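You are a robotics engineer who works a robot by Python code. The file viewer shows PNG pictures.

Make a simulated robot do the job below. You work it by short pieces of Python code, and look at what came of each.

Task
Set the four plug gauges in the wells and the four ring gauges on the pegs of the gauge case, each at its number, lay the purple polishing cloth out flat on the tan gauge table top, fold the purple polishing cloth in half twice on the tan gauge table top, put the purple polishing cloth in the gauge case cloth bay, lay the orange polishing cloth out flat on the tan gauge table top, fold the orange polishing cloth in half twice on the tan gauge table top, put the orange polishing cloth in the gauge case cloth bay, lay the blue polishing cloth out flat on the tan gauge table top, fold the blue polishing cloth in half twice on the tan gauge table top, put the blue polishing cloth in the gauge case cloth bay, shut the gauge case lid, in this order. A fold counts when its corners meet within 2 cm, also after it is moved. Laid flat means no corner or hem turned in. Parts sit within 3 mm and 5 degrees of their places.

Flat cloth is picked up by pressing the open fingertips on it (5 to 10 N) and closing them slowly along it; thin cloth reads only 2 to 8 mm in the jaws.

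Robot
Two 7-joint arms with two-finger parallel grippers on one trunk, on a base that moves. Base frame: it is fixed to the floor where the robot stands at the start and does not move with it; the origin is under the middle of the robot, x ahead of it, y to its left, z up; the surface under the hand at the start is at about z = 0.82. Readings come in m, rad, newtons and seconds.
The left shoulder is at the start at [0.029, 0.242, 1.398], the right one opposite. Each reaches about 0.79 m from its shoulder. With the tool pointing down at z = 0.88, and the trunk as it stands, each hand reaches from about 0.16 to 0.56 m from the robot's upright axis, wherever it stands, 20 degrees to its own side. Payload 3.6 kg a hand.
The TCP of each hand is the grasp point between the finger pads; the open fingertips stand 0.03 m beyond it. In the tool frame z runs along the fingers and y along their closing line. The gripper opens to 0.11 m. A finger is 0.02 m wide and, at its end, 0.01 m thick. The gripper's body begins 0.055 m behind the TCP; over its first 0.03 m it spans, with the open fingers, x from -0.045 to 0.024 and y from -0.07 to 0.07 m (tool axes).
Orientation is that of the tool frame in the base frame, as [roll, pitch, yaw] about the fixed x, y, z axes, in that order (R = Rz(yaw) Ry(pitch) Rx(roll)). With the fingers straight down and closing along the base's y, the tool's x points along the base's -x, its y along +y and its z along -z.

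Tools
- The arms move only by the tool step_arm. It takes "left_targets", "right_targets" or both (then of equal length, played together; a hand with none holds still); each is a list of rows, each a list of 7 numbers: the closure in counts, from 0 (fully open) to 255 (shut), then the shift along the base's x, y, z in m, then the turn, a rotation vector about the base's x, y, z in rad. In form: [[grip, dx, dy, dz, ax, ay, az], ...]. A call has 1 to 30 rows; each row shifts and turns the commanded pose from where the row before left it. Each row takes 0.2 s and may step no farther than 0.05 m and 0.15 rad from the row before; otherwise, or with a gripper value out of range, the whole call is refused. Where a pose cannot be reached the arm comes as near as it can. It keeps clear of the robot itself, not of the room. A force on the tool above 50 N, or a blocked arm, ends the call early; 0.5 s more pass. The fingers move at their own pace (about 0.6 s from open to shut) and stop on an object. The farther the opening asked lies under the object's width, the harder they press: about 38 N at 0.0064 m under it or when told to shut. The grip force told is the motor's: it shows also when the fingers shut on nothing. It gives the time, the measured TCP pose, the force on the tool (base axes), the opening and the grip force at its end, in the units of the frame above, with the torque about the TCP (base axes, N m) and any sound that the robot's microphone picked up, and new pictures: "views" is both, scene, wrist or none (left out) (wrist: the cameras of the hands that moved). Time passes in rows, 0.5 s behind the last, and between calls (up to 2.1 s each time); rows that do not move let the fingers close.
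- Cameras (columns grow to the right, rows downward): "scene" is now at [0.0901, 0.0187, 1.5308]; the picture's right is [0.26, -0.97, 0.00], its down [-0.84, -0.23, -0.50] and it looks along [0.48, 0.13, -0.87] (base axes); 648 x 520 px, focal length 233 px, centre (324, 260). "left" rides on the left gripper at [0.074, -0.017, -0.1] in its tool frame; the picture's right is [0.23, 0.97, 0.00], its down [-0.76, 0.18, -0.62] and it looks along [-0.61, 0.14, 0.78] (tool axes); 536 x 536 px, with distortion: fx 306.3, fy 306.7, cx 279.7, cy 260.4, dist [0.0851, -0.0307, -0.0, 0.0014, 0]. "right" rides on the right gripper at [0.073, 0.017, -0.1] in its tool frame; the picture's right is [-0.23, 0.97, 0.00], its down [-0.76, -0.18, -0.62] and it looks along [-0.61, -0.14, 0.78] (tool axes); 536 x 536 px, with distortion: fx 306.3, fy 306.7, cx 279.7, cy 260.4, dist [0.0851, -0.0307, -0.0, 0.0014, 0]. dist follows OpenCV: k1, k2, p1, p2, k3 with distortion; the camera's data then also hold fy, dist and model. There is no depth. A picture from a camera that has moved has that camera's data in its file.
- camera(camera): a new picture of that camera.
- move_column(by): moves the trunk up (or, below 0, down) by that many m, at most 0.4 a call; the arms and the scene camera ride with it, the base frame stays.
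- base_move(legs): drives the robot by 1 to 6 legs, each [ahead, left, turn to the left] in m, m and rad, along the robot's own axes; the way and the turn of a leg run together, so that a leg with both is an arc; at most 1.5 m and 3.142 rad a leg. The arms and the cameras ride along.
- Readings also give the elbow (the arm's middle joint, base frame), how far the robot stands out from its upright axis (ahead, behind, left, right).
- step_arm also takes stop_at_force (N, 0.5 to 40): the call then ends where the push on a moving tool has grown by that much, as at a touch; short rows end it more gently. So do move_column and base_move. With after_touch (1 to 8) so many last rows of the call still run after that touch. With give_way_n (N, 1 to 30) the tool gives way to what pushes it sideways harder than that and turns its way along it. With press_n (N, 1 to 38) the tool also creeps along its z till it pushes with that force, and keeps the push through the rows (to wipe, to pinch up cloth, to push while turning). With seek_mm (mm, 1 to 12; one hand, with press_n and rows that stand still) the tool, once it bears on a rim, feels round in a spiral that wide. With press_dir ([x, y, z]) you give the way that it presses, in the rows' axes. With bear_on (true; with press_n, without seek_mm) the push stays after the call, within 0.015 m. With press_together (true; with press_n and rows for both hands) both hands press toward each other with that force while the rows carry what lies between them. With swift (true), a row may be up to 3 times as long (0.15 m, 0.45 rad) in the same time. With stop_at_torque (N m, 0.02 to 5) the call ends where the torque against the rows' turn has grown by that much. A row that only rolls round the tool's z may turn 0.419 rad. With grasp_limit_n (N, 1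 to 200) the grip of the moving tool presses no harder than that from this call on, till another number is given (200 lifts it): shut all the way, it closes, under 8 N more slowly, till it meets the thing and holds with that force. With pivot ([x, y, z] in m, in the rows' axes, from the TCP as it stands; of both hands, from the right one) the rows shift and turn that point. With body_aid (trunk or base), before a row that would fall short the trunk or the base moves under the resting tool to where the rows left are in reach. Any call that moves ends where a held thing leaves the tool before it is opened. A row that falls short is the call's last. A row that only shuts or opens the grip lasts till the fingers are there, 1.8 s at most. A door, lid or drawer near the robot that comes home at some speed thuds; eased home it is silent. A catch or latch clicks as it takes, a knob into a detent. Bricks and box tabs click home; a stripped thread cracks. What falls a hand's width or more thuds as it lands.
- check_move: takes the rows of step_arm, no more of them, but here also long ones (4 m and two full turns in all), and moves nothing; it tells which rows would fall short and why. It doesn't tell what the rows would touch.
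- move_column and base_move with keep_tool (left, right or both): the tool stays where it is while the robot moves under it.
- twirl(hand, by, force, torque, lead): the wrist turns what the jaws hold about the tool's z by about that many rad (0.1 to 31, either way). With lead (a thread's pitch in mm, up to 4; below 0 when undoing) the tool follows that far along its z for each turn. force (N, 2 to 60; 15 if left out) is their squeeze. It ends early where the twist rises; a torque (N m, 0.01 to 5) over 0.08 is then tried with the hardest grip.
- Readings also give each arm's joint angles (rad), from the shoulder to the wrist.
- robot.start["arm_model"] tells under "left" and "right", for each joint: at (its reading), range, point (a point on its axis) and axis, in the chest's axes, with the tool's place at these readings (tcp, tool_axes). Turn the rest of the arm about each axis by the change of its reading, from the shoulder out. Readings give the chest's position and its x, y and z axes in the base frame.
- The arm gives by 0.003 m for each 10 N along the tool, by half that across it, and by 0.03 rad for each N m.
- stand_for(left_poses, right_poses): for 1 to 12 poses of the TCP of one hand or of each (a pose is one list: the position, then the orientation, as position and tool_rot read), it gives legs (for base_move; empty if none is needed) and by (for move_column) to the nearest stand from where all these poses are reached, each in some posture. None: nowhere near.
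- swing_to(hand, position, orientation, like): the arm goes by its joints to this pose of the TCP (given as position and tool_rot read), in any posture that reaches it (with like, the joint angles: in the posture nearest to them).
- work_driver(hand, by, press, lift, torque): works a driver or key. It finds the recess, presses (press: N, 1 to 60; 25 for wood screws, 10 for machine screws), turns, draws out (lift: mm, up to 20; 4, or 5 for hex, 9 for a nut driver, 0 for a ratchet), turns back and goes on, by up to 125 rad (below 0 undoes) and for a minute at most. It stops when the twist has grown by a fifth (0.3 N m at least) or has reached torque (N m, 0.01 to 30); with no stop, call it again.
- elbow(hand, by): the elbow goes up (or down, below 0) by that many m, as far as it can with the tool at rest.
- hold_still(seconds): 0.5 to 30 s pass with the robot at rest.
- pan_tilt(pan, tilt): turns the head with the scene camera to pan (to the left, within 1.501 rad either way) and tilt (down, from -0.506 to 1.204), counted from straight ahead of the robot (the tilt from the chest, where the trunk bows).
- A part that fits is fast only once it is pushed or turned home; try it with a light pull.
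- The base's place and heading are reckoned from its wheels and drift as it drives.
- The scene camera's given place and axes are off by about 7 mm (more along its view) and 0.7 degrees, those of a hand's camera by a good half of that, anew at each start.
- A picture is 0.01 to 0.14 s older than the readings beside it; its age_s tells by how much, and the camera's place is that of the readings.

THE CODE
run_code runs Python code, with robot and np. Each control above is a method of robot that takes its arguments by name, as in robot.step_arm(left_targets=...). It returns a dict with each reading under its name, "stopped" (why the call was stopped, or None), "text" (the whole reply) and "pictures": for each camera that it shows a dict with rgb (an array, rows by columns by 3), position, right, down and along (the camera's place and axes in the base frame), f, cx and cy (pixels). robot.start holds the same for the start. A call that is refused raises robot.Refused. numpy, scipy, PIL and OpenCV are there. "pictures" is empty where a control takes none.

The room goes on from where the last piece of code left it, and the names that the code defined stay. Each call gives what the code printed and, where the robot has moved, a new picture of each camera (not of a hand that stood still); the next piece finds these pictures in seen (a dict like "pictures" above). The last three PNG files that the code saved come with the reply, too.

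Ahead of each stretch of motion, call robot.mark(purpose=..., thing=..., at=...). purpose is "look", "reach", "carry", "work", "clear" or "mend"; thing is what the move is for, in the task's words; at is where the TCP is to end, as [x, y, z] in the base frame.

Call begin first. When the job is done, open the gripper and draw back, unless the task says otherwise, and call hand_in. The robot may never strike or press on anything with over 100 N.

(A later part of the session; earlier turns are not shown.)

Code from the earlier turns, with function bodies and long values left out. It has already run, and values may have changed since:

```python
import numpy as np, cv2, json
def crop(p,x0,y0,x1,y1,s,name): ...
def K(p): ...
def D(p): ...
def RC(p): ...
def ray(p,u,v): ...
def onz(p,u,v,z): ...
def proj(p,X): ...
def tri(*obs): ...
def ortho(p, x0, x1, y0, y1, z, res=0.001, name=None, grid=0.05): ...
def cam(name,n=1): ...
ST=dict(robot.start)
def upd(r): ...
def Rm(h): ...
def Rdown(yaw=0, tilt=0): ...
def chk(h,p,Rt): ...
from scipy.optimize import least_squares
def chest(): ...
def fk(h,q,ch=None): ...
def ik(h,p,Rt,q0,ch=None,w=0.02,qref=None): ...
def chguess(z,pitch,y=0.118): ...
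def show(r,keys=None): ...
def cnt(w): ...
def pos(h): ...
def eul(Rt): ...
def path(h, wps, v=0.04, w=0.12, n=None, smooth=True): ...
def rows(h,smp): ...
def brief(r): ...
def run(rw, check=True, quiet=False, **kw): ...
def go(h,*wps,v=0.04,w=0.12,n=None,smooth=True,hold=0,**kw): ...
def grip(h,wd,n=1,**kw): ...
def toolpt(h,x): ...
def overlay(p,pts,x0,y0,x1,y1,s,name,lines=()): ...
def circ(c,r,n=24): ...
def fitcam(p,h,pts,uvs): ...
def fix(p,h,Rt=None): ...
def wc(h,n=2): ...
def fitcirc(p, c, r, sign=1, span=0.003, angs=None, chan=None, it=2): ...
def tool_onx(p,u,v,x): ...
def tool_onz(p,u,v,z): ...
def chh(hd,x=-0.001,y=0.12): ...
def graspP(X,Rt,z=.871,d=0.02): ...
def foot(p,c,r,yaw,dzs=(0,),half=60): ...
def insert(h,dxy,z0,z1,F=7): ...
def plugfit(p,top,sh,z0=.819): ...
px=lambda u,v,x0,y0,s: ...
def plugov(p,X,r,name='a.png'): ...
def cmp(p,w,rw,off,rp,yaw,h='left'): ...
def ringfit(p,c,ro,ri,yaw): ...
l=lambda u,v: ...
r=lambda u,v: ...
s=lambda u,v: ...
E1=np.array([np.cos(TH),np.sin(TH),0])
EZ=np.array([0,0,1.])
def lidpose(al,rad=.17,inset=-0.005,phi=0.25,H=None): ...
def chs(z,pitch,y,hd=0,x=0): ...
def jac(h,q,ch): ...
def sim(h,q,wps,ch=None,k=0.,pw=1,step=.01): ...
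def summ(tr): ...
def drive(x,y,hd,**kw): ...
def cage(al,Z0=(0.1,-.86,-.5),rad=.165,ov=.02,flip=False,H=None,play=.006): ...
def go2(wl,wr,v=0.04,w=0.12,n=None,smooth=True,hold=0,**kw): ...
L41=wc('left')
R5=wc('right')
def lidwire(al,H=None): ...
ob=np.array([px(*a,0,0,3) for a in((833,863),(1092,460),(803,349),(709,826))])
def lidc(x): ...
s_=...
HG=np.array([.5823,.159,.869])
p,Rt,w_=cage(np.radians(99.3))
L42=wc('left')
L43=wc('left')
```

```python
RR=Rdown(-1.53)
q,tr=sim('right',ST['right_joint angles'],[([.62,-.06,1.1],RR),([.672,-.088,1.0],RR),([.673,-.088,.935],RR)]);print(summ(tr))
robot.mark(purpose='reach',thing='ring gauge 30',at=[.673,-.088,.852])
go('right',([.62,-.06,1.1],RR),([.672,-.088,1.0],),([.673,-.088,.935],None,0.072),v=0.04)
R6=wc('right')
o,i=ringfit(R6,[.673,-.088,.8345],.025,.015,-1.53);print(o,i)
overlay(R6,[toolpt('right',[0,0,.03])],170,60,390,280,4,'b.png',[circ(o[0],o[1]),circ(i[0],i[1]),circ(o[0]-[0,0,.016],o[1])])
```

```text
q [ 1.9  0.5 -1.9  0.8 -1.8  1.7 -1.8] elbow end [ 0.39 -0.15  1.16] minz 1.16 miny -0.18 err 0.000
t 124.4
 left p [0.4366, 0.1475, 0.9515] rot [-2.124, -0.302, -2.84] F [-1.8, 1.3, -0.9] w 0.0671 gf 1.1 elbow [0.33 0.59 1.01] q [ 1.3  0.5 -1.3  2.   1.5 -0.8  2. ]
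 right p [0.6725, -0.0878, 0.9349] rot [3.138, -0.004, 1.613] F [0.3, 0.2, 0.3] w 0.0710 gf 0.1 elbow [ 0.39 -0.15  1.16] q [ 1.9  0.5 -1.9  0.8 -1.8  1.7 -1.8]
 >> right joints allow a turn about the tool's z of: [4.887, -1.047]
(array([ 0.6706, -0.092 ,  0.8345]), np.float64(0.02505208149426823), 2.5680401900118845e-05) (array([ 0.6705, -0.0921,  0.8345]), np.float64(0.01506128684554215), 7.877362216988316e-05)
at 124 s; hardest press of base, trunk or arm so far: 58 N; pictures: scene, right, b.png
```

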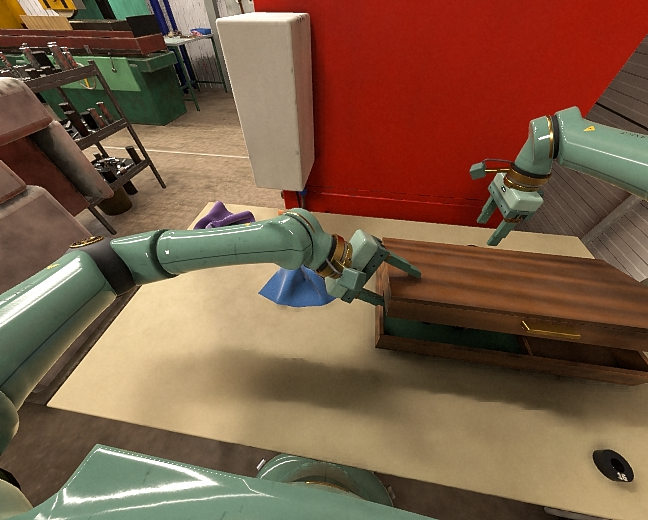

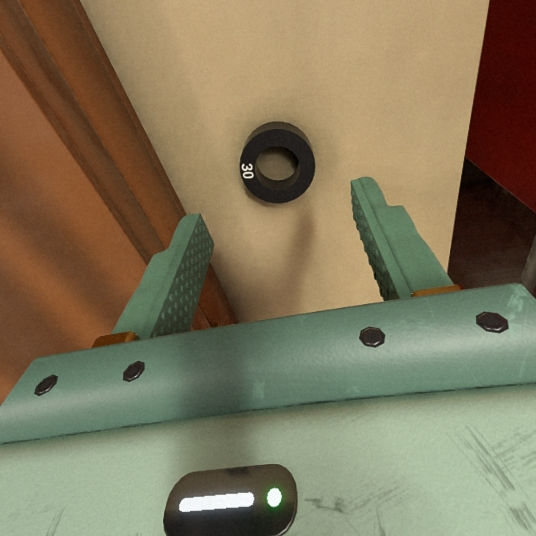

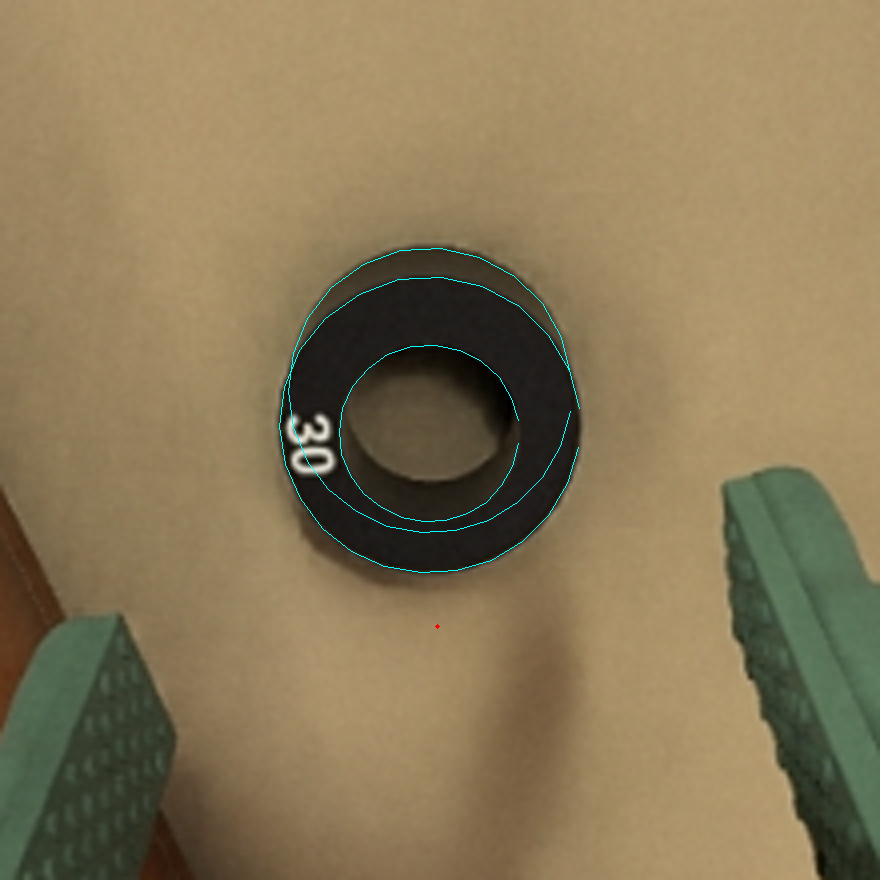

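```python
c=o[0]
go('right',([c[0],c[1],0.875],RR,0.066),v=0.025,quiet=True)
go('right',([c[0],c[1],0.8525],RR),v=0.006,smooth=False,stop_at_force=8)
R7=wc('right');o,i=ringfit(R7,c,.025,.015,-1.53);print(o,i,o[0]-pos('right'))
```

```text
t 127.3
 left p [0.4366, 0.1475, 0.9515] rot [-2.124, -0.302, -2.84] F [-0.8, 1.0, -1.5] w 0.0673 gf 2.5 elbow [0.33 0.59 1.01] q [ 1.3  0.5 -1.3  2.   1.5 -0.8  2. ]
 right p [0.6705, -0.0928, 0.8538] rot [3.138, 0.0, 1.611] F [-0.7, -0.8, 3.2] w 0.0650 gf 0.1 elbow [ 0.39 -0.15  1.11] q [ 1.7  0.5 -1.9  0.7 -1.8  1.6 -1.8]
 >> right joints allow a turn about the tool's z of: [4.887, -1.222]
(array([ 0.6705, -0.0934,  0.8345]), np.float64(0.025431857764823994), 1.240381796007578e-05) (array([ 0.6701, -0.0939,  0.8345]), np.float64(0.015392805285648192), 9.541638433421807e-05) [-0.     -0.0006 -0.0193]
at 127 s; hardest press of base, trunk or arm so far: 58 N; pictures: scene, right
```

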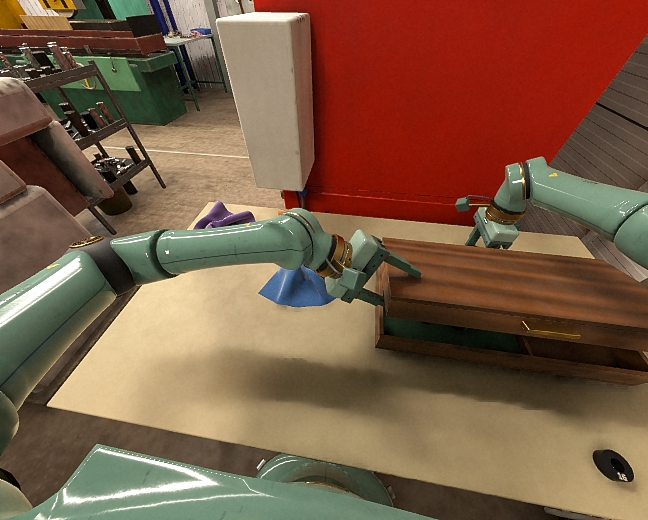

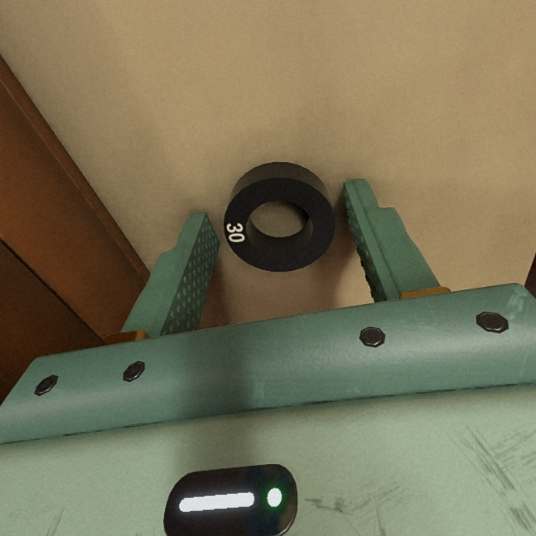

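```python
grip('right',0.0);R8=wc('right');PG=pos('right');RG=Rm('right')
o,i=ringfit(R8,onz(R8,*proj(R8,o[0])[0],.8365),.025,.015,-1.53);offT=RG.inv().apply(o[0]-PG);print(ST['right_width'],o,i,offT)
robot.mark(purpose='carry',thing='ring gauge 30',at=[0.451,-0.068,0.888])
go('right',(PG+[.003,0,.05],RR),([.672,-.088,1.0],),([.62,-.06,1.11],),([.5,0.0,1.19],),v=0.045)
robot.mark(purpose='work',thing='gauge case lid, opened again',at=list(cage(np.radians(99))[0]))
r_=go('left',*[cage(np.radians(a)) for a in np.linspace(24,93,12)],v=0.02,quiet=True)
r_=go('left',*[cage(np.radians(a)) for a in(96,99.3)],v=0.006,smooth=False,stop_at_force=6)
```

```text
t 128.3
 left p [0.4365, 0.1475, 0.9515] rot [-2.122, -0.302, -2.84] F [-1.0, 1.0, -0.9] w 0.0671 gf 1.5 elbow [0.33 0.59 1.01] q [ 1.3  0.5 -1.3  2.   1.5 -0.8  2. ]
 right p [0.6706, -0.093, 0.8538] rot [3.136, 0.0, 1.609] F [-0.4, -0.3, 4.2] w 0.0486 gf 38.2 elbow [ 0.39 -0.15  1.11] q [ 1.7  0.5 -1.9  0.7 -1.8  1.6 -1.8]
 >> right joints allow a turn about the tool's z of: [4.887, -1.222]
0.0486 (array([ 0.6695, -0.0917,  0.8365]), np.float64(0.025401950917851798), 1.5947059588697354e-05) (array([ 0.669 , -0.0926,  0.8365]), np.float64(0.015090592845434807), 7.507977526295253e-05) [ 0.0013 -0.0011  0.0173]
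t 131.0
 left p [0.4368, 0.1472, 0.9513] rot [-2.122, -0.302, -2.84] F [-1.8, 0.6, -1.7] w 0.0673 gf 2.2 elbow [0.33 0.59 1.01] q [ 1.3  0.5 -1.3  2.   1.5 -0.8  2. ]
 right p [0.5002, 0.0005, 1.1888] rot [-3.135, 0.002, 1.62] F [0.4, -0.1, -1.5] w 0.0486 gf 38.4 elbow [ 0.3  -0.2   1.31] q [ 2.5  0.7 -1.9  1.5 -1.8  2.2 -1.5]
 >> right joints allow a turn about the tool's z of: [4.887, -1.396]
t 135.1
 left p [0.6322, 0.1669, 1.0315] rot [2.96, -1.028, -1.248] F [-0.5, -0.7, 1.4] w 0.0525 gf 0.0 elbow [0.38 0.5  1.09] q [ 1.6  0.2 -1.3  1.1  2.4 -1.1  2.7]
 right p [0.5004, 0.0003, 1.1884] rot [-3.135, 0.0, 1.621] F [0.4, 0.0, -1.5] w 0.0486 gf 37.6 elbow [ 0.3  -0.2   1.31] q [ 2.5  0.7 -1.9  1.5 -1.8  2.2 -1.5]
 >> left joints allow a turn about the tool's z of: [5.934, -0.524]
at 135 s; hardest press of base, trunk or arm so far: 58 N; pictures: scene, right, left
```

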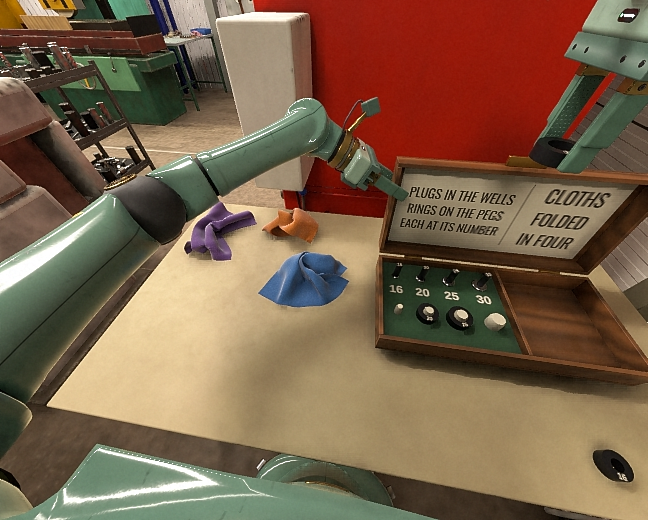

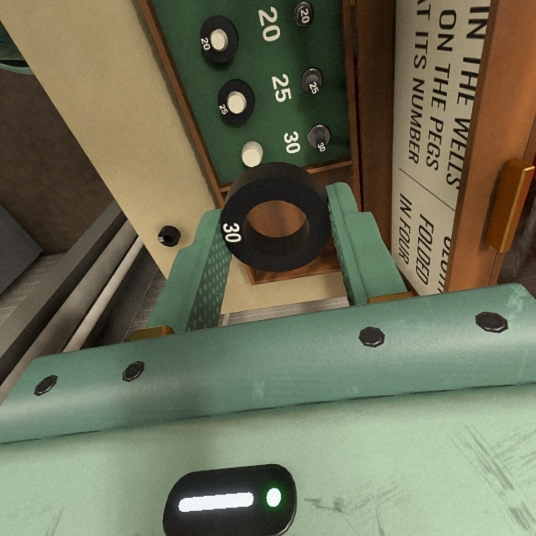

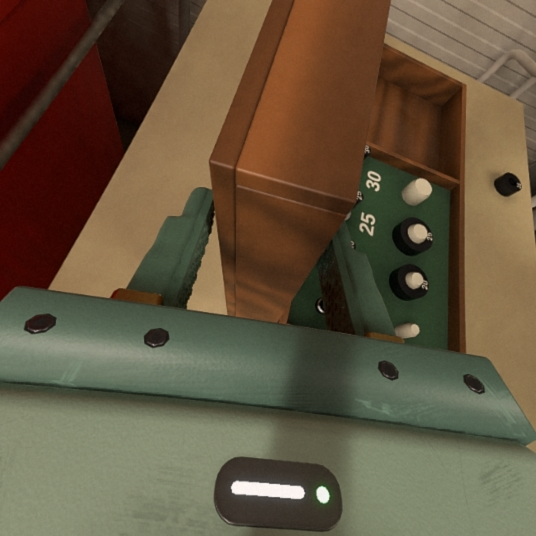

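```python
p=pos('left');Rt=Rm('left')
robot.mark(purpose='clear',thing='gauge case lid',at=[0.5,0.42,1.03])
wp=[(p-Rt.apply([0,0,.01]),Rt,0.07),(p-Rt.apply([0,0,.06]),Rt,0.07),([.5,.40,1.03],Rdown(0,.1),0.06)]
q,tr=sim('left',ST['left_joint angles'],[w[:2] for w in wp]);print(summ(tr))
go('left',*wp,v=0.04,w=0.135)
qR=ST['right_joint angles']
for by,zc,pi_ in((.36,1.21,.128),(.33,1.21,.128)):
    ch=chs(zc,pi_,by)
    q,tr=sim('right',qR,[([.46,-.06,1.0],RR),([.45,-.068,.888],RR)],ch);print(summ(tr))
    q,tr=sim('right',q,[([.44,-.07,.95],RR),([.26,-.195,.92],Rdown(-1.2)),([.26,-.195,.852],Rdown(-1.2))],ch);print(summ(tr),min(t[1][1] for t in tr))
    q,tr=sim('right',q,[([.26,-.195,.94],Rdown(-1.2)),([.44,.112,.95],Rdown(-1.2)),([.44,.112,.888],Rdown(-1.2))],ch);print(summ(tr),[t[1].round(2) for t in tr[::8]])
```

```text
q [ 1.8  0.7 -1.3  1.8  2.4 -2.2  1.9] elbow end [0.33 0.63 1.14] minz 1.09 miny 0.51 err 0.000
t 139.3
 left p [0.4986, 0.4007, 1.0295] rot [3.141, 0.101, 3.14] F [0.6, 0.2, -0.2] w 0.0614 gf 0.1 elbow [0.33 0.64 1.14] q [ 1.8  0.7 -1.3  1.8  2.4 -2.2  1.9]
 right p [0.5003, 0.0005, 1.1885] rot [-3.135, 0.0, 1.621] F [0.0, 0.0, -1.4] w 0.0486 gf 38.1 elbow [ 0.3  -0.2   1.31] q [ 2.5  0.7 -1.9  1.5 -1.8  2.2 -1.5]
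 >> left joints allow a turn about the tool's z of: [5.236, -1.92]
q [ 1.8  1.2 -2.1  1.7 -1.9  1.3 -1.5] elbow end [ 0.21 -0.16  1.21] minz 1.21 miny -0.17 err 0.000
q [ 2.   1.9 -2.3  1.9 -2.2  1.4 -2.3] elbow end [-0.   -0.18  1.16] minz 1.16 miny -0.19 err 0.000 -0.1949227678218115
q [ 1.7  0.9 -2.   1.9 -2.1  1.4 -1.3] elbow end [ 0.29 -0.1   1.2 ] minz 1.16 miny -0.19 err 0.000 [array([-0.01, -0.18,  1.16]), array([-0.03, -0.18,  1.17]), array([ 0.02, -0.19,  1.18]), array([ 0.09, -0.19,  1.2 ]), array([ 0.17, -0.18,  1.22]), array([ 0.25, -0.14,  1.23]), array([ 0.28, -0.11,  1.21])]
q [ 1.8  1.1 -2.1  1.7 -2.   1.3 -1.4] elbow end [ 0.22 -0.19  1.21] minz 1.21 miny -0.19 err 0.000
q [ 2.   1.9 -2.3  2.  -2.2  1.4 -2.1] elbow end [-0.   -0.22  1.17] minz 1.17 miny -0.22 err 0.000 -0.22492916025611714
q [ 1.7  0.8 -2.   1.9 -2.1  1.4 -1.2] elbow end [ 0.3  -0.12  1.2 ] minz 1.17 miny -0.22 err 0.000 [array([-0.  , -0.21,  1.17]), array([-0.03, -0.21,  1.18]), array([ 0.03, -0.22,  1.18]), array([ 0.11, -0.22,  1.2 ]), array([ 0.2 , -0.2 ,  1.22]), array([ 0.27, -0.15,  1.23]), array([ 0.3 , -0.12,  1.21])]
at 139 s; hardest press of base, trunk or arm so far: 58 N; pictures: scene, left
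```

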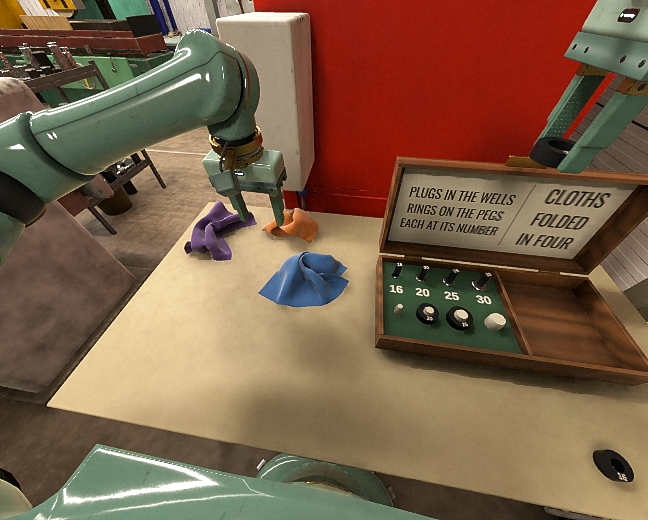

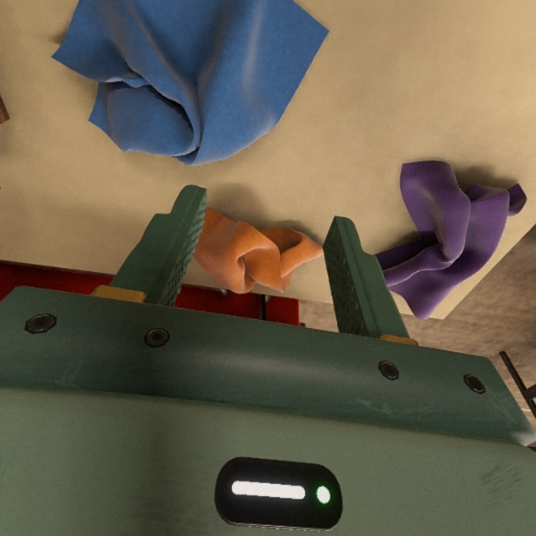

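```python
L44=wc('left')
robot.mark(purpose='carry',thing='ring gauge 30',at=[0.451,-0.068,0.888])
drive(0,0.355,0.0)
r_=upd(robot.move_column(by=0.075));brief(r_)
L45=wc('left')
wp=[([.47,.0,1.08],RR),([.452,-.073,.965],RR)]
q,tr=sim('right',ST['right_joint angles'],wp);print(summ(tr))
assert min(t[1][1] for t in tr)>-0.21
go('right',*wp,v=0.045)
R9=wc('right');crop(R9,130,20,450,280,4,'a.png')
```

```text
t 141.1
 left p [0.5098, 0.5387, 1.0293] rot [-3.14, 0.1, 3.096] F [0.0, 0.4, 0.2] w 0.0614 gf 0.1 elbow [0.35 0.78 1.14] q [ 1.8  0.7 -1.3  1.8  2.4 -2.2  1.9]
 right p [0.4934, 0.1391, 1.1884] rot [-3.135, 0.002, 1.576] F [0.2, 0.1, -0.9] w 0.0486 gf 38.3 elbow [ 0.29 -0.05  1.31] q [ 2.5  0.7 -1.9  1.5 -1.8  2.2 -1.5]
[-0.0019, 0.3592, -0.002] [0.55, 0.32, 0.49, 0.48]
t 142.6
 left p [0.5114, 0.5378, 1.1037] rot [-3.14, 0.093, 3.096] F [-0.1, 0.2, 0.1] w 0.0614 gf 0.1 elbow [0.32 0.77 1.28] q [ 2.   0.7 -1.7  1.7  2.3 -1.9  1.6]
 right p [0.4941, 0.1382, 1.2622] rot [-3.136, 0.0, 1.574] F [0.2, -0.3, -1.4] w 0.0486 gf 37.6 elbow [ 0.27 -0.04  1.38] q [ 2.4  0.6 -1.9  1.4 -1.8  2.2 -1.6]
q [ 2.   1.2 -2.1  1.7 -2.   1.5 -1.6] elbow end [ 0.19 -0.17  1.23] minz 1.23 miny -0.17 err 0.000
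t 145.6
 left p [0.5098, 0.5378, 1.1046] rot [-3.14, 0.096, 3.096] F [0.1, 0.0, -0.4] w 0.0614 gf 0.0 elbow [0.32 0.77 1.28] q [ 2.   0.7 -1.7  1.7  2.3 -1.9  1.6]
 right p [0.4515, -0.0727, 0.9667] rot [-3.138, 0.0, 1.611] F [0.1, 0.0, -1.3] w 0.0486 gf 37.9 elbow [ 0.19 -0.17  1.23] q [ 2.   1.2 -2.1  1.7 -2.   1.6 -1.6]
 >> right joints allow a turn about the tool's z of: [4.712, -1.396]
at 146 s; hardest press of base, trunk or arm so far: 58 N; pictures: scene, right, left, a.png
```

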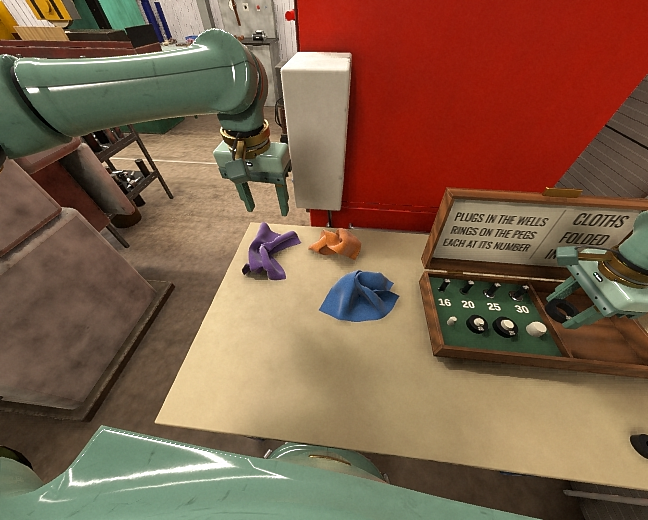

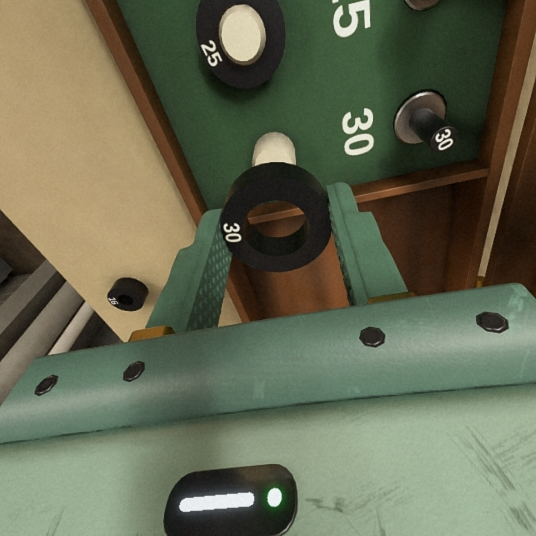

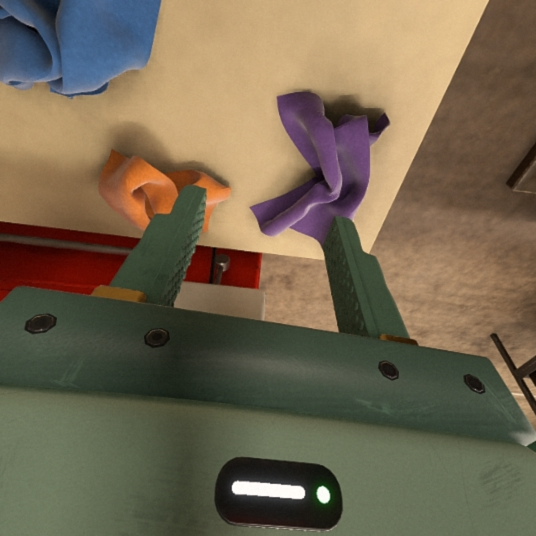

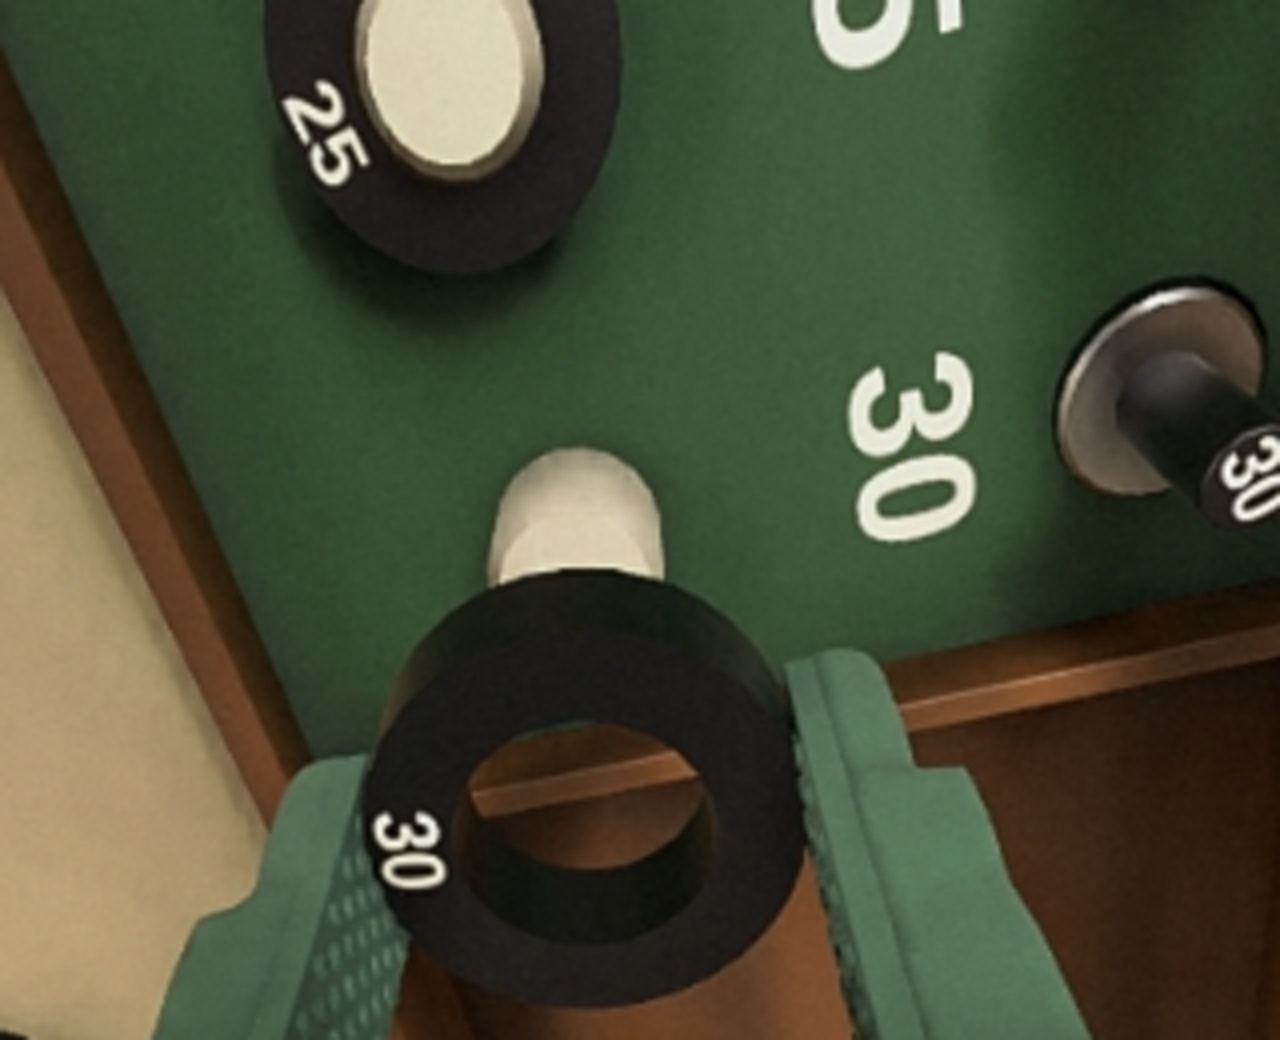

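```python
for dz in(0,.002,.004):
    a=fitcirc(R9,onz(R9,*px(447,52,130,20,4),.8765+dz),.0098,sign=-1,span=.0015)
    b=fitcirc(R9,onz(R9,*px(1162,388,130,20,4),.8545+dz),.0155,sign=1,chan=1,span=.0015,angs=np.arange(60,280,5))
    c=fitcirc(R9,onz(R9,*px(577,535,130,20,4),.8545+dz),.0143,sign=-1,span=.002,angs=np.arange(20,160,5))
    print(dz,a,b,c,np.linalg.norm((a[0]-b[0])[:2]))
print('true',np.linalg.norm(np.array([.4473,-.0054])-[.5445,-.0669]))
print(ringfit(R9,toolpt('right',offT),.025,.015,-1.53),toolpt('right',offT))
```

```text
0 (array([ 0.446 , -0.0044,  0.8765]), np.float64(0.011013816241023147), 0.0002267695825477114) (array([ 0.5422, -0.0677,  0.8545]), np.float64(0.016123335346087193), 4.7875994614623136e-05) (array([ 0.448 , -0.071 ,  0.8545]), np.float64(0.014207222114208223), 5.581983634640655e-05) 0.11513900753784967
0.002 (array([ 0.4462, -0.0044,  0.8785]), np.float64(0.010894293076059993), 0.00022599697633310855) (array([ 0.5415, -0.0671,  0.8565]), np.float64(0.015965651763859418), 5.2494604277061185e-05) (array([ 0.4482, -0.0704,  0.8565]), np.float64(0.01407988577953346), 5.76866840417582e-05) 0.11401964527114147
0.004 (array([ 0.4465, -0.0043,  0.8805]), np.float64(0.010777043262998262), 0.00020844349694994682) (array([ 0.5407, -0.0664,  0.8585]), np.float64(0.015818317476285385), 5.003555416955262e-05) (array([ 0.4484, -0.0696,  0.8585]), np.float64(0.013908816397516299), 5.599556169494439e-05) 0.11292597118450455
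true 0.11502212830581775
((array([ 0.4501, -0.0719,  0.9494]), np.float64(0.02510763612874058), 8.933744933879023e-05), (array([ 0.45  , -0.0721,  0.9494]), np.float64(0.01489961791134996), 8.227274389352619e-05)) [ 0.4502 -0.0714  0.9494]
at 146 s; hardest press of base, trunk or arm so far: 58 N; pictures: none, as the robot has not moved
```

```python
offT=Rm('right').inv().apply(np.array([.4501,-.0719,.9494])-pos('right'))
peg=np.array([.4484,-.0709,.8775])
go('right',(np.r_[(peg-RR.apply(offT))[:2],.918],RR),v=0.02,quiet=True)
R10=wc('right')
b2=fitcirc(R10,[.542,-.0675,.855],.016,sign=1,chan=1,span=.002,angs=np.arange(60,280,5));print(b2)
rc=toolpt('right',offT);tgt=peg+(b2[0]-[.542,-.0675,0])*[.5,.5,0];print(tgt,rc)
r_=insert('right',(tgt-rc)[:2],.914,.879)
```

```text
(array([ 0.5417, -0.068 ,  0.855 ]), np.float64(0.01601309644610554), 7.625305289707358e-05)
[ 0.4483 -0.0711  0.8775] [ 0.448  -0.0704  0.9005]
t 149.1
 left p [0.5094, 0.5377, 1.1049] rot [-3.14, 0.096, 3.096] F [0.1, 0.0, 0.0] w 0.0614 gf 0.1 elbow [0.32 0.77 1.28] q [ 2.   0.7 -1.7  1.7  2.3 -1.9  1.6]
 right p [0.4496, -0.0731, 0.8866] rot [3.138, 0.0, 1.609] F [-1.8, -2.4, 0.2] w 0.0486 gf 37.9 elbow [ 0.21 -0.16  1.21] q [ 1.8  1.2 -2.1  1.7 -1.9  1.3 -1.5]
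 >> right joints allow a turn about the tool's z of: [4.538, -1.396]
 >> stopped in row 8 (right hand): the force on the tool changed by as much as was asked; the commanded pose now lies on the row's line, as far along as the tool got
at 149 s; hardest press of base, trunk or arm so far: 58 N; pictures: scene, right
```

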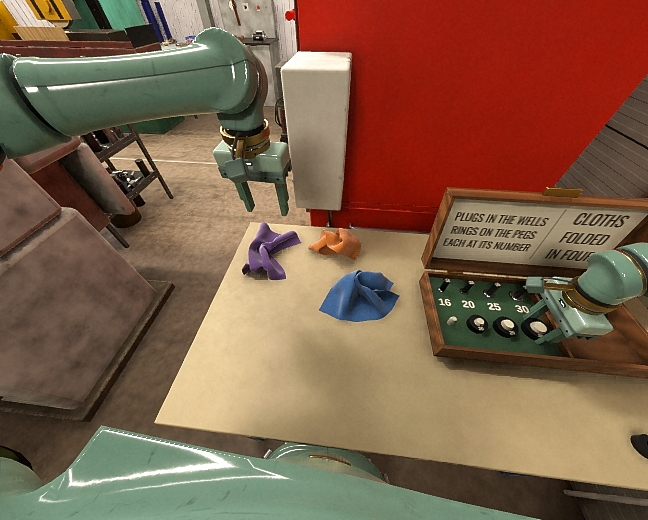

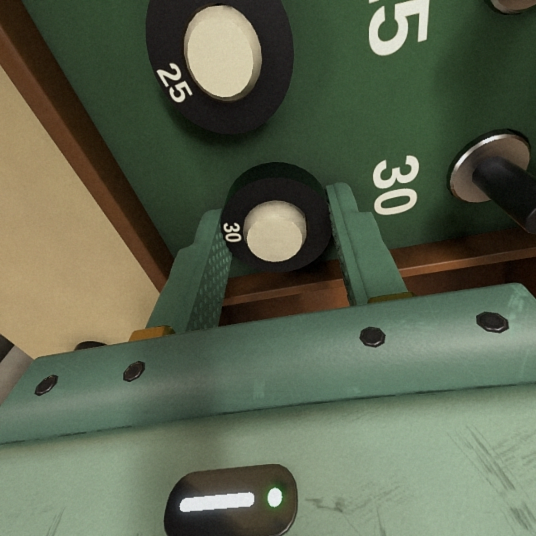

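```python
p=pos('right')
robot.mark(purpose='clear',thing='ring gauge 30',at=[p[0],p[1],0.94])
grip('right',0.06,quiet=True)
go('right',([p[0],p[1],0.94],),v=0.035,quiet=True)
R11=wc('right');crop(R11,130,0,450,260,3,'a.png')
robot.mark(purpose='reach',thing='ring gauge 16',at=[0.26,-0.195,0.852])
R16r=Rdown(-1.3)
wp=[([.35,-.14,.94],Rdown(-1.4)),([.262,-.193,.91],R16r)]
q,tr=sim('right',ST['right_joint angles'],wp);print(summ(tr));assert min(t[1][1] for t in tr)>-0.205
go('right',*wp,v=0.035)
R12=wc('right')
o,i=ringfit(R12,[.262,-.195,.8345],.018,.008,-1.3);print(o,i)
overlay(R12,[toolpt('right',[0,0,.03])],170,80,370,280,4,'b.png',[circ(o[0],o[1]),circ(i[0],i[1]),circ(o[0]-[0,0,.016],o[1])])
```

```text
q [ 2.   1.9 -2.1  2.  -2.2  1.6 -2.3] elbow end [-0.02 -0.18  1.17] minz 1.17 miny -0.20 err 0.000
t 153.5
 left p [0.5095, 0.5379, 1.1048] rot [-3.14, 0.096, 3.096] F [0.1, -0.2, 0.1] w 0.0614 gf 0.0 elbow [0.32 0.77 1.28] q [ 2.   0.7 -1.7  1.7  2.3 -1.9  1.6]
 right p [0.2616, -0.1925, 0.9101] rot [-3.142, 0.002, 1.846] F [0.4, 0.0, 0.4] w 0.0595 gf 0.0 elbow [-0.02 -0.18  1.17] q [ 2.   1.9 -2.1  2.  -2.2  1.6 -2.3]
 >> right joints allow a turn about the tool's z of: [5.76, -0.698]
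(array([ 0.2631, -0.1985,  0.8345]), np.float64(0.014169659275731153), 0.00018858343217539875) (array([ 0.2623, -0.1965,  0.8345]), np.float64(0.007408784754101437), 0.0003312735623525456)
at 153 s; hardest press of base, trunk or arm so far: 58 N; pictures: scene, right, a.png, b.png
```

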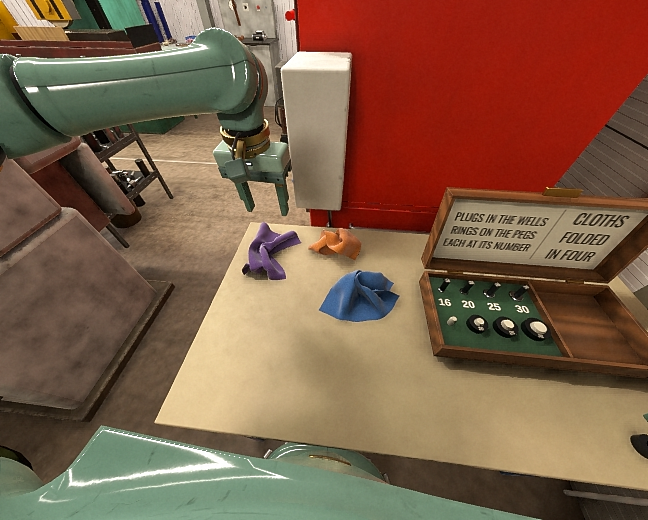

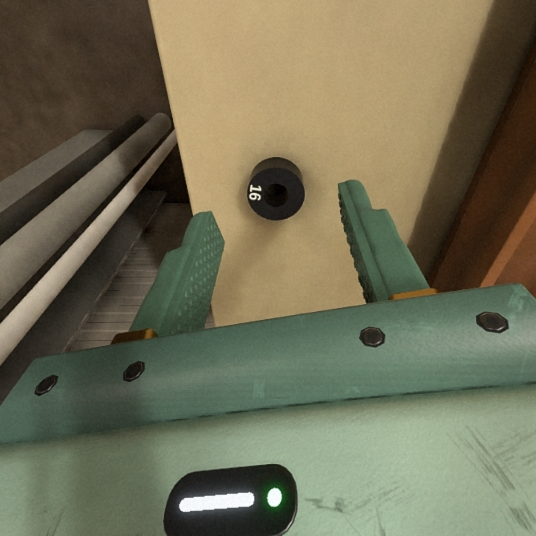

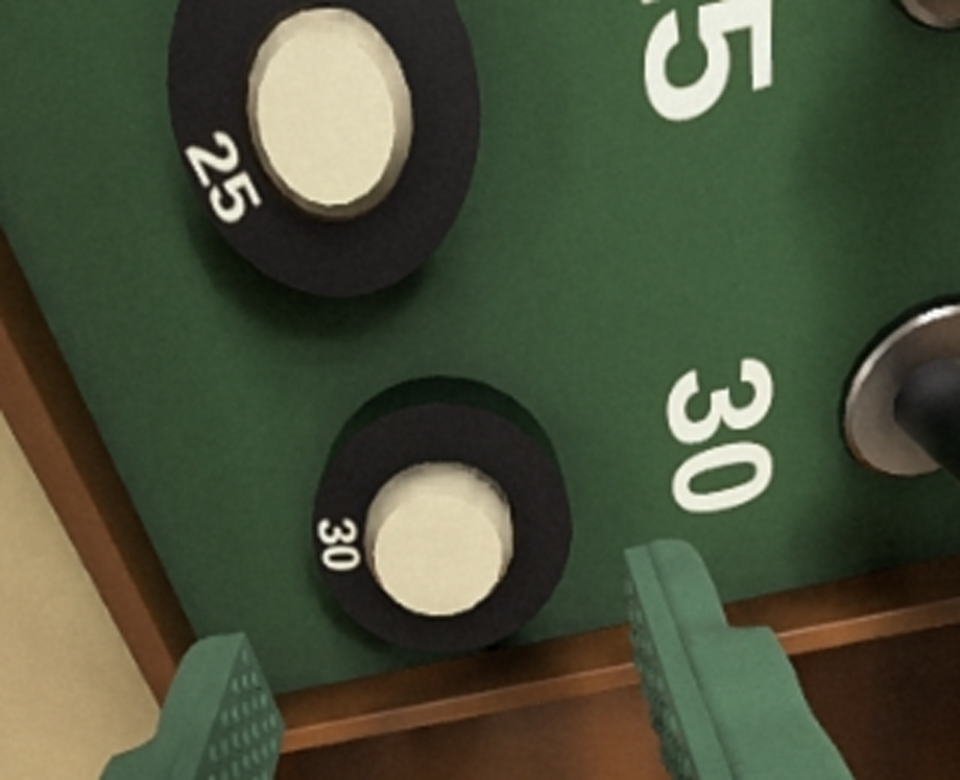

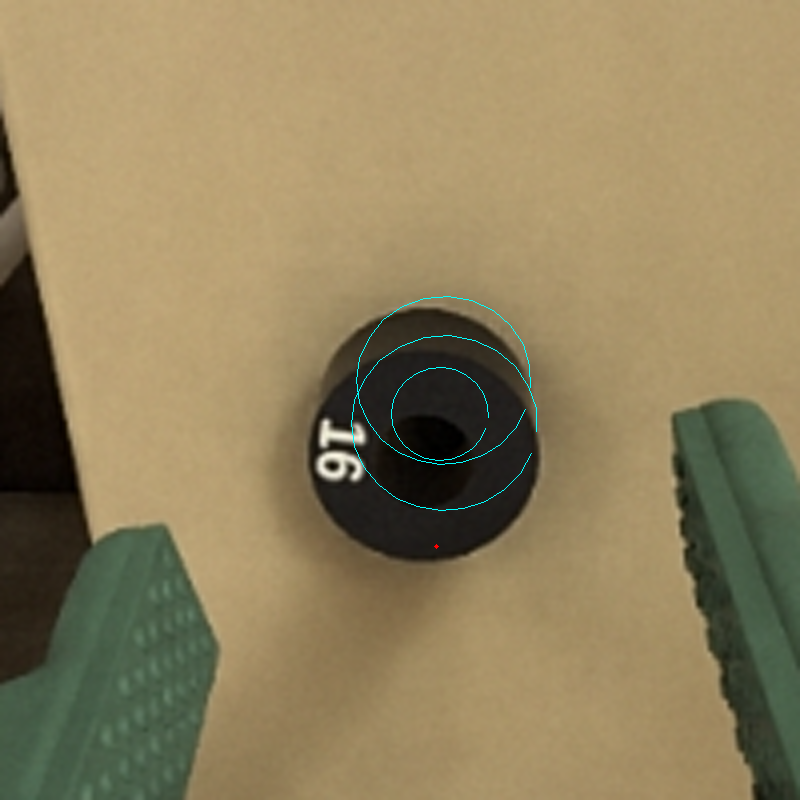

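```python
o,i=ringfit(R12,onz(R12,*px(423,456,170,80,4),.836),.018,.008,-1.3);print(o,i);c=o[0]
go('right',([c[0],c[1],0.854],R16r,0.054),v=0.025)
R13=wc('right');o,i=ringfit(R13,c,.018,.008,-1.3);d=o[0]-pos('right');print(o,d)
assert np.linalg.norm(d[:2])<.003 and abs(o[1]-.018)<.001
grip('right',0.0,quiet=True);R14=wc('right');PG=pos('right');RG=Rm('right')
o,i=ringfit(R14,o[0],.018,.008,-1.3);offT=RG.inv().apply(o[0]-PG);print(ST['right_width'],o,i,offT)
robot.mark(purpose='carry',thing='ring gauge 16',at=[0.44,0.112,0.888])
wp=[(PG+[0.003,.003,.06],R16r),([0.32,-0.1,0.95],R16r),([0.443,0.098,0.96],R16r)]
q,tr=sim('right',ST['right_joint angles'],wp);print(summ(tr));assert min(t[1][1] for t in tr)>-0.205
go('right',*wp,v=0.04)
R15=wc('right');crop(R15,130,20,450,280,4,'a.png')
```

```text
(array([ 0.2601, -0.2034,  0.836 ]), np.float64(0.017758404847288203), 5.300947364398484e-06) (array([ 0.2601, -0.2037,  0.836 ]), np.float64(0.007652673832816922), 8.982167675447152e-05)
t 154.8
 left p [0.5096, 0.5379, 1.1045] rot [-3.14, 0.094, 3.096] F [0.1, 0.2, 0.0] w 0.0614 gf 0.1 elbow [0.32 0.77 1.28] q [ 2.   0.7 -1.7  1.7  2.3 -1.9  1.6]
 right p [0.2614, -0.2042, 0.8533] rot [-3.138, 0.0, 1.84] F [0.1, -0.1, 0.2] w 0.0536 gf 0.1 elbow [ 0.01 -0.19  1.18] q [ 1.9  1.8 -2.3  1.8 -2.1  1.3 -2.2]
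 >> right joints allow a turn about the tool's z of: [5.585, -0.873]
(array([ 0.2605, -0.2042,  0.836 ]), np.float64(0.01771350809599171), 2.1433850669727584e-05) [-0.0009  0.     -0.0173]
0.0346 (array([ 0.2601, -0.204 ,  0.836 ]), np.float64(0.017513580358450888), 4.3525106327959445e-05) (array([ 0.26  , -0.2041,  0.836 ]), np.float64(0.007700834937387398), 7.713756589004815e-05) [-0.     -0.0007  0.0179]
q [ 1.8  0.9 -1.9  2.  -2.1  1.6 -1.3] elbow end [ 0.27 -0.12  1.22] minz 1.18 miny -0.20 err 0.000
t 158.7
 left p [0.5097, 0.5378, 1.1047] rot [-3.14, 0.096, 3.096] F [-0.2, 0.2, 0.0] w 0.0614 gf 0.0 elbow [0.32 0.77 1.28] q [ 2.   0.7 -1.7  1.7  2.3 -1.9  1.6]
 right p [0.443, 0.0988, 0.9599] rot [3.14, -0.004, 1.841] F [0.4, 0.0, -1.0] w 0.0346 gf 38.2 elbow [ 0.27 -0.12  1.22] q [ 1.8  1.  -1.9  2.  -2.1  1.6 -1.3]
 >> right joints allow a turn about the tool's z of: [4.712, -1.745]
at 159 s; hardest press of base, trunk or arm so far: 58 N; pictures: scene, right, a.png
```

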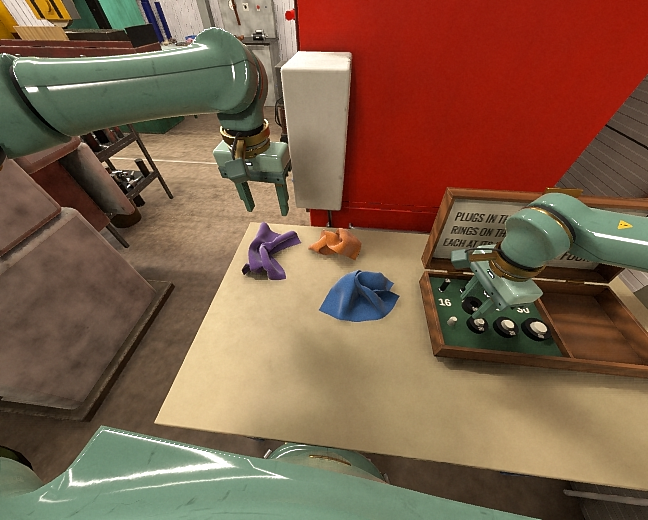

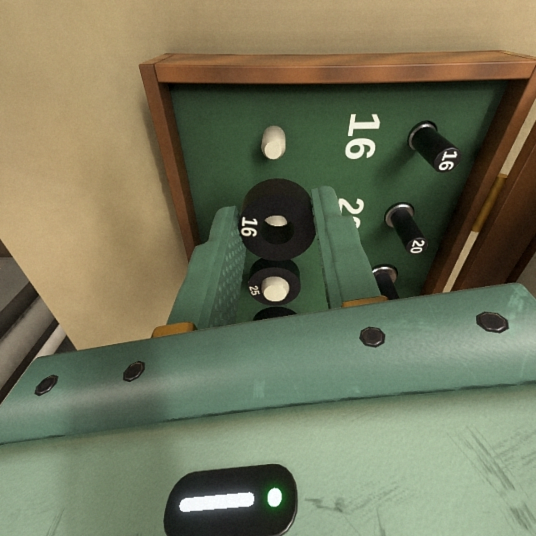

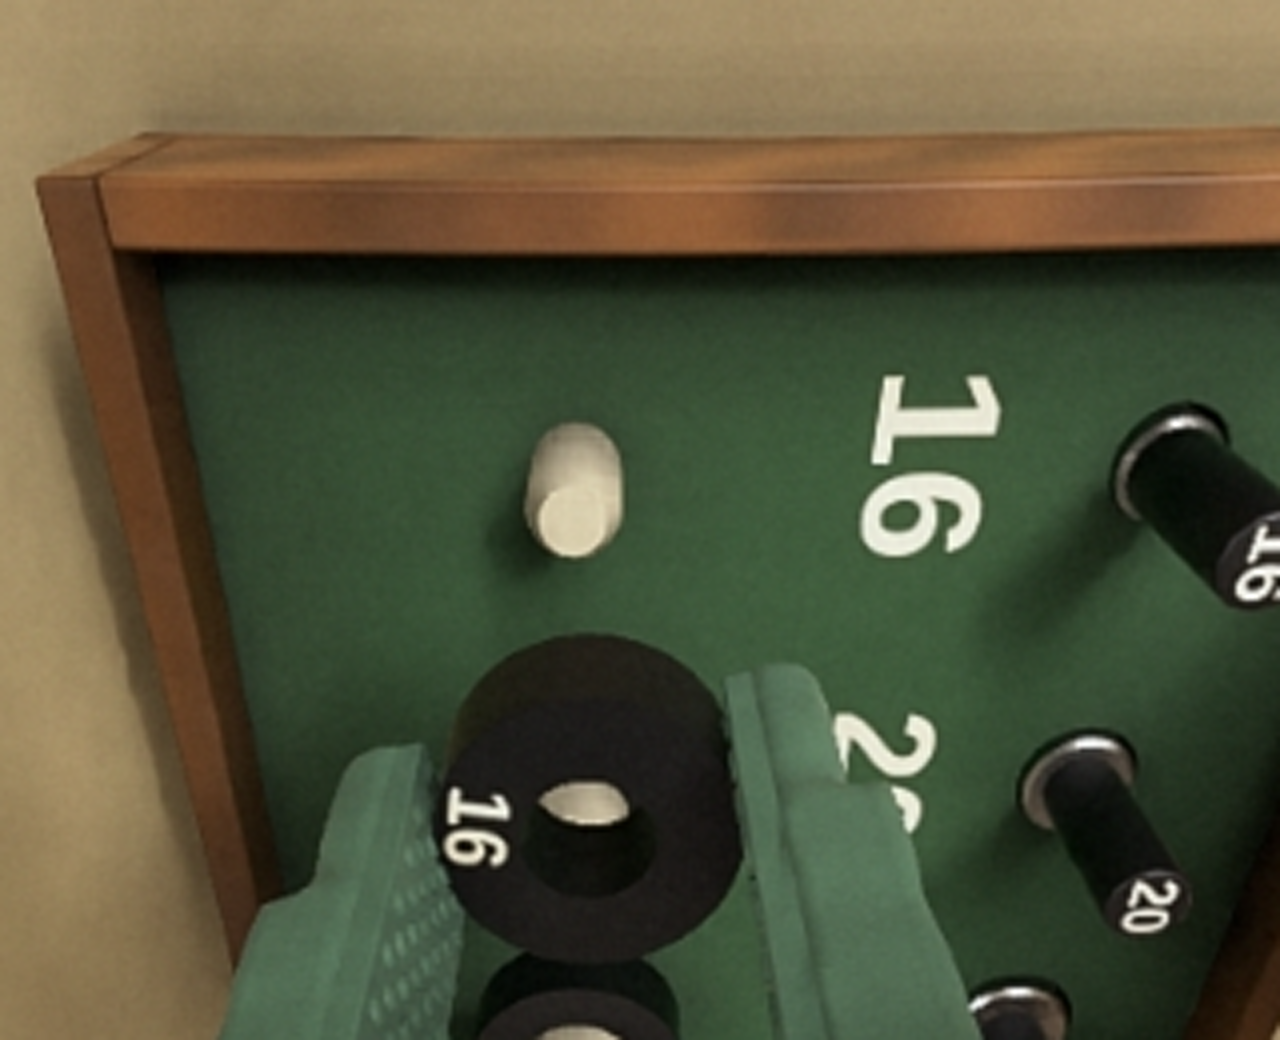

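```python
peg=onz(R15,*px(572,521,130,20,4),.8765);print(peg,fitcirc(R15,[.438,.113,.8545],.0073,sign=-1,span=.002,angs=np.arange(30,180,5)))
ref=onz(R15,*px(1150,906,130,20,4),.891)
# ring top lies about 1.5 mm lower than assumed at the pick (its 18 mm radius read small): refit in the hand
o,i=ringfit(R15,onz(R15,*proj(R15,toolpt('right',offT))[0],pos('right')[2]-.0188),.018,.008,-1.3);print(o,i)
offT=Rm('right').inv().apply(o[0]-pos('right'));print(offT)
go('right',(np.r_[(peg-R16r.apply(offT))[:2],.919],R16r),v=0.02,quiet=True)
R16_=wc('right');crop(R16_,130,20,470,280,4,'a.png');print(toolpt('right',offT),ref)
```

```text
[0.4391 0.1123 0.8765] (array([0.4394, 0.1127, 0.8545]), np.float64(0.007232298830737081), 5.0706597723478086e-05)
(array([0.4424, 0.098 , 0.9411]), np.float64(0.017595732790295797), 0.00010217053323004514) (array([0.4422, 0.0982, 0.9411]), np.float64(0.00784125820898844), 8.369116144585278e-05)
[-0.0007 -0.0008  0.0188]
[0.4396 0.1121 0.9002] [0.5374 0.0566 0.891 ]
at 160 s; hardest press of base, trunk or arm so far: 58 N; pictures: scene, right, a.png
```

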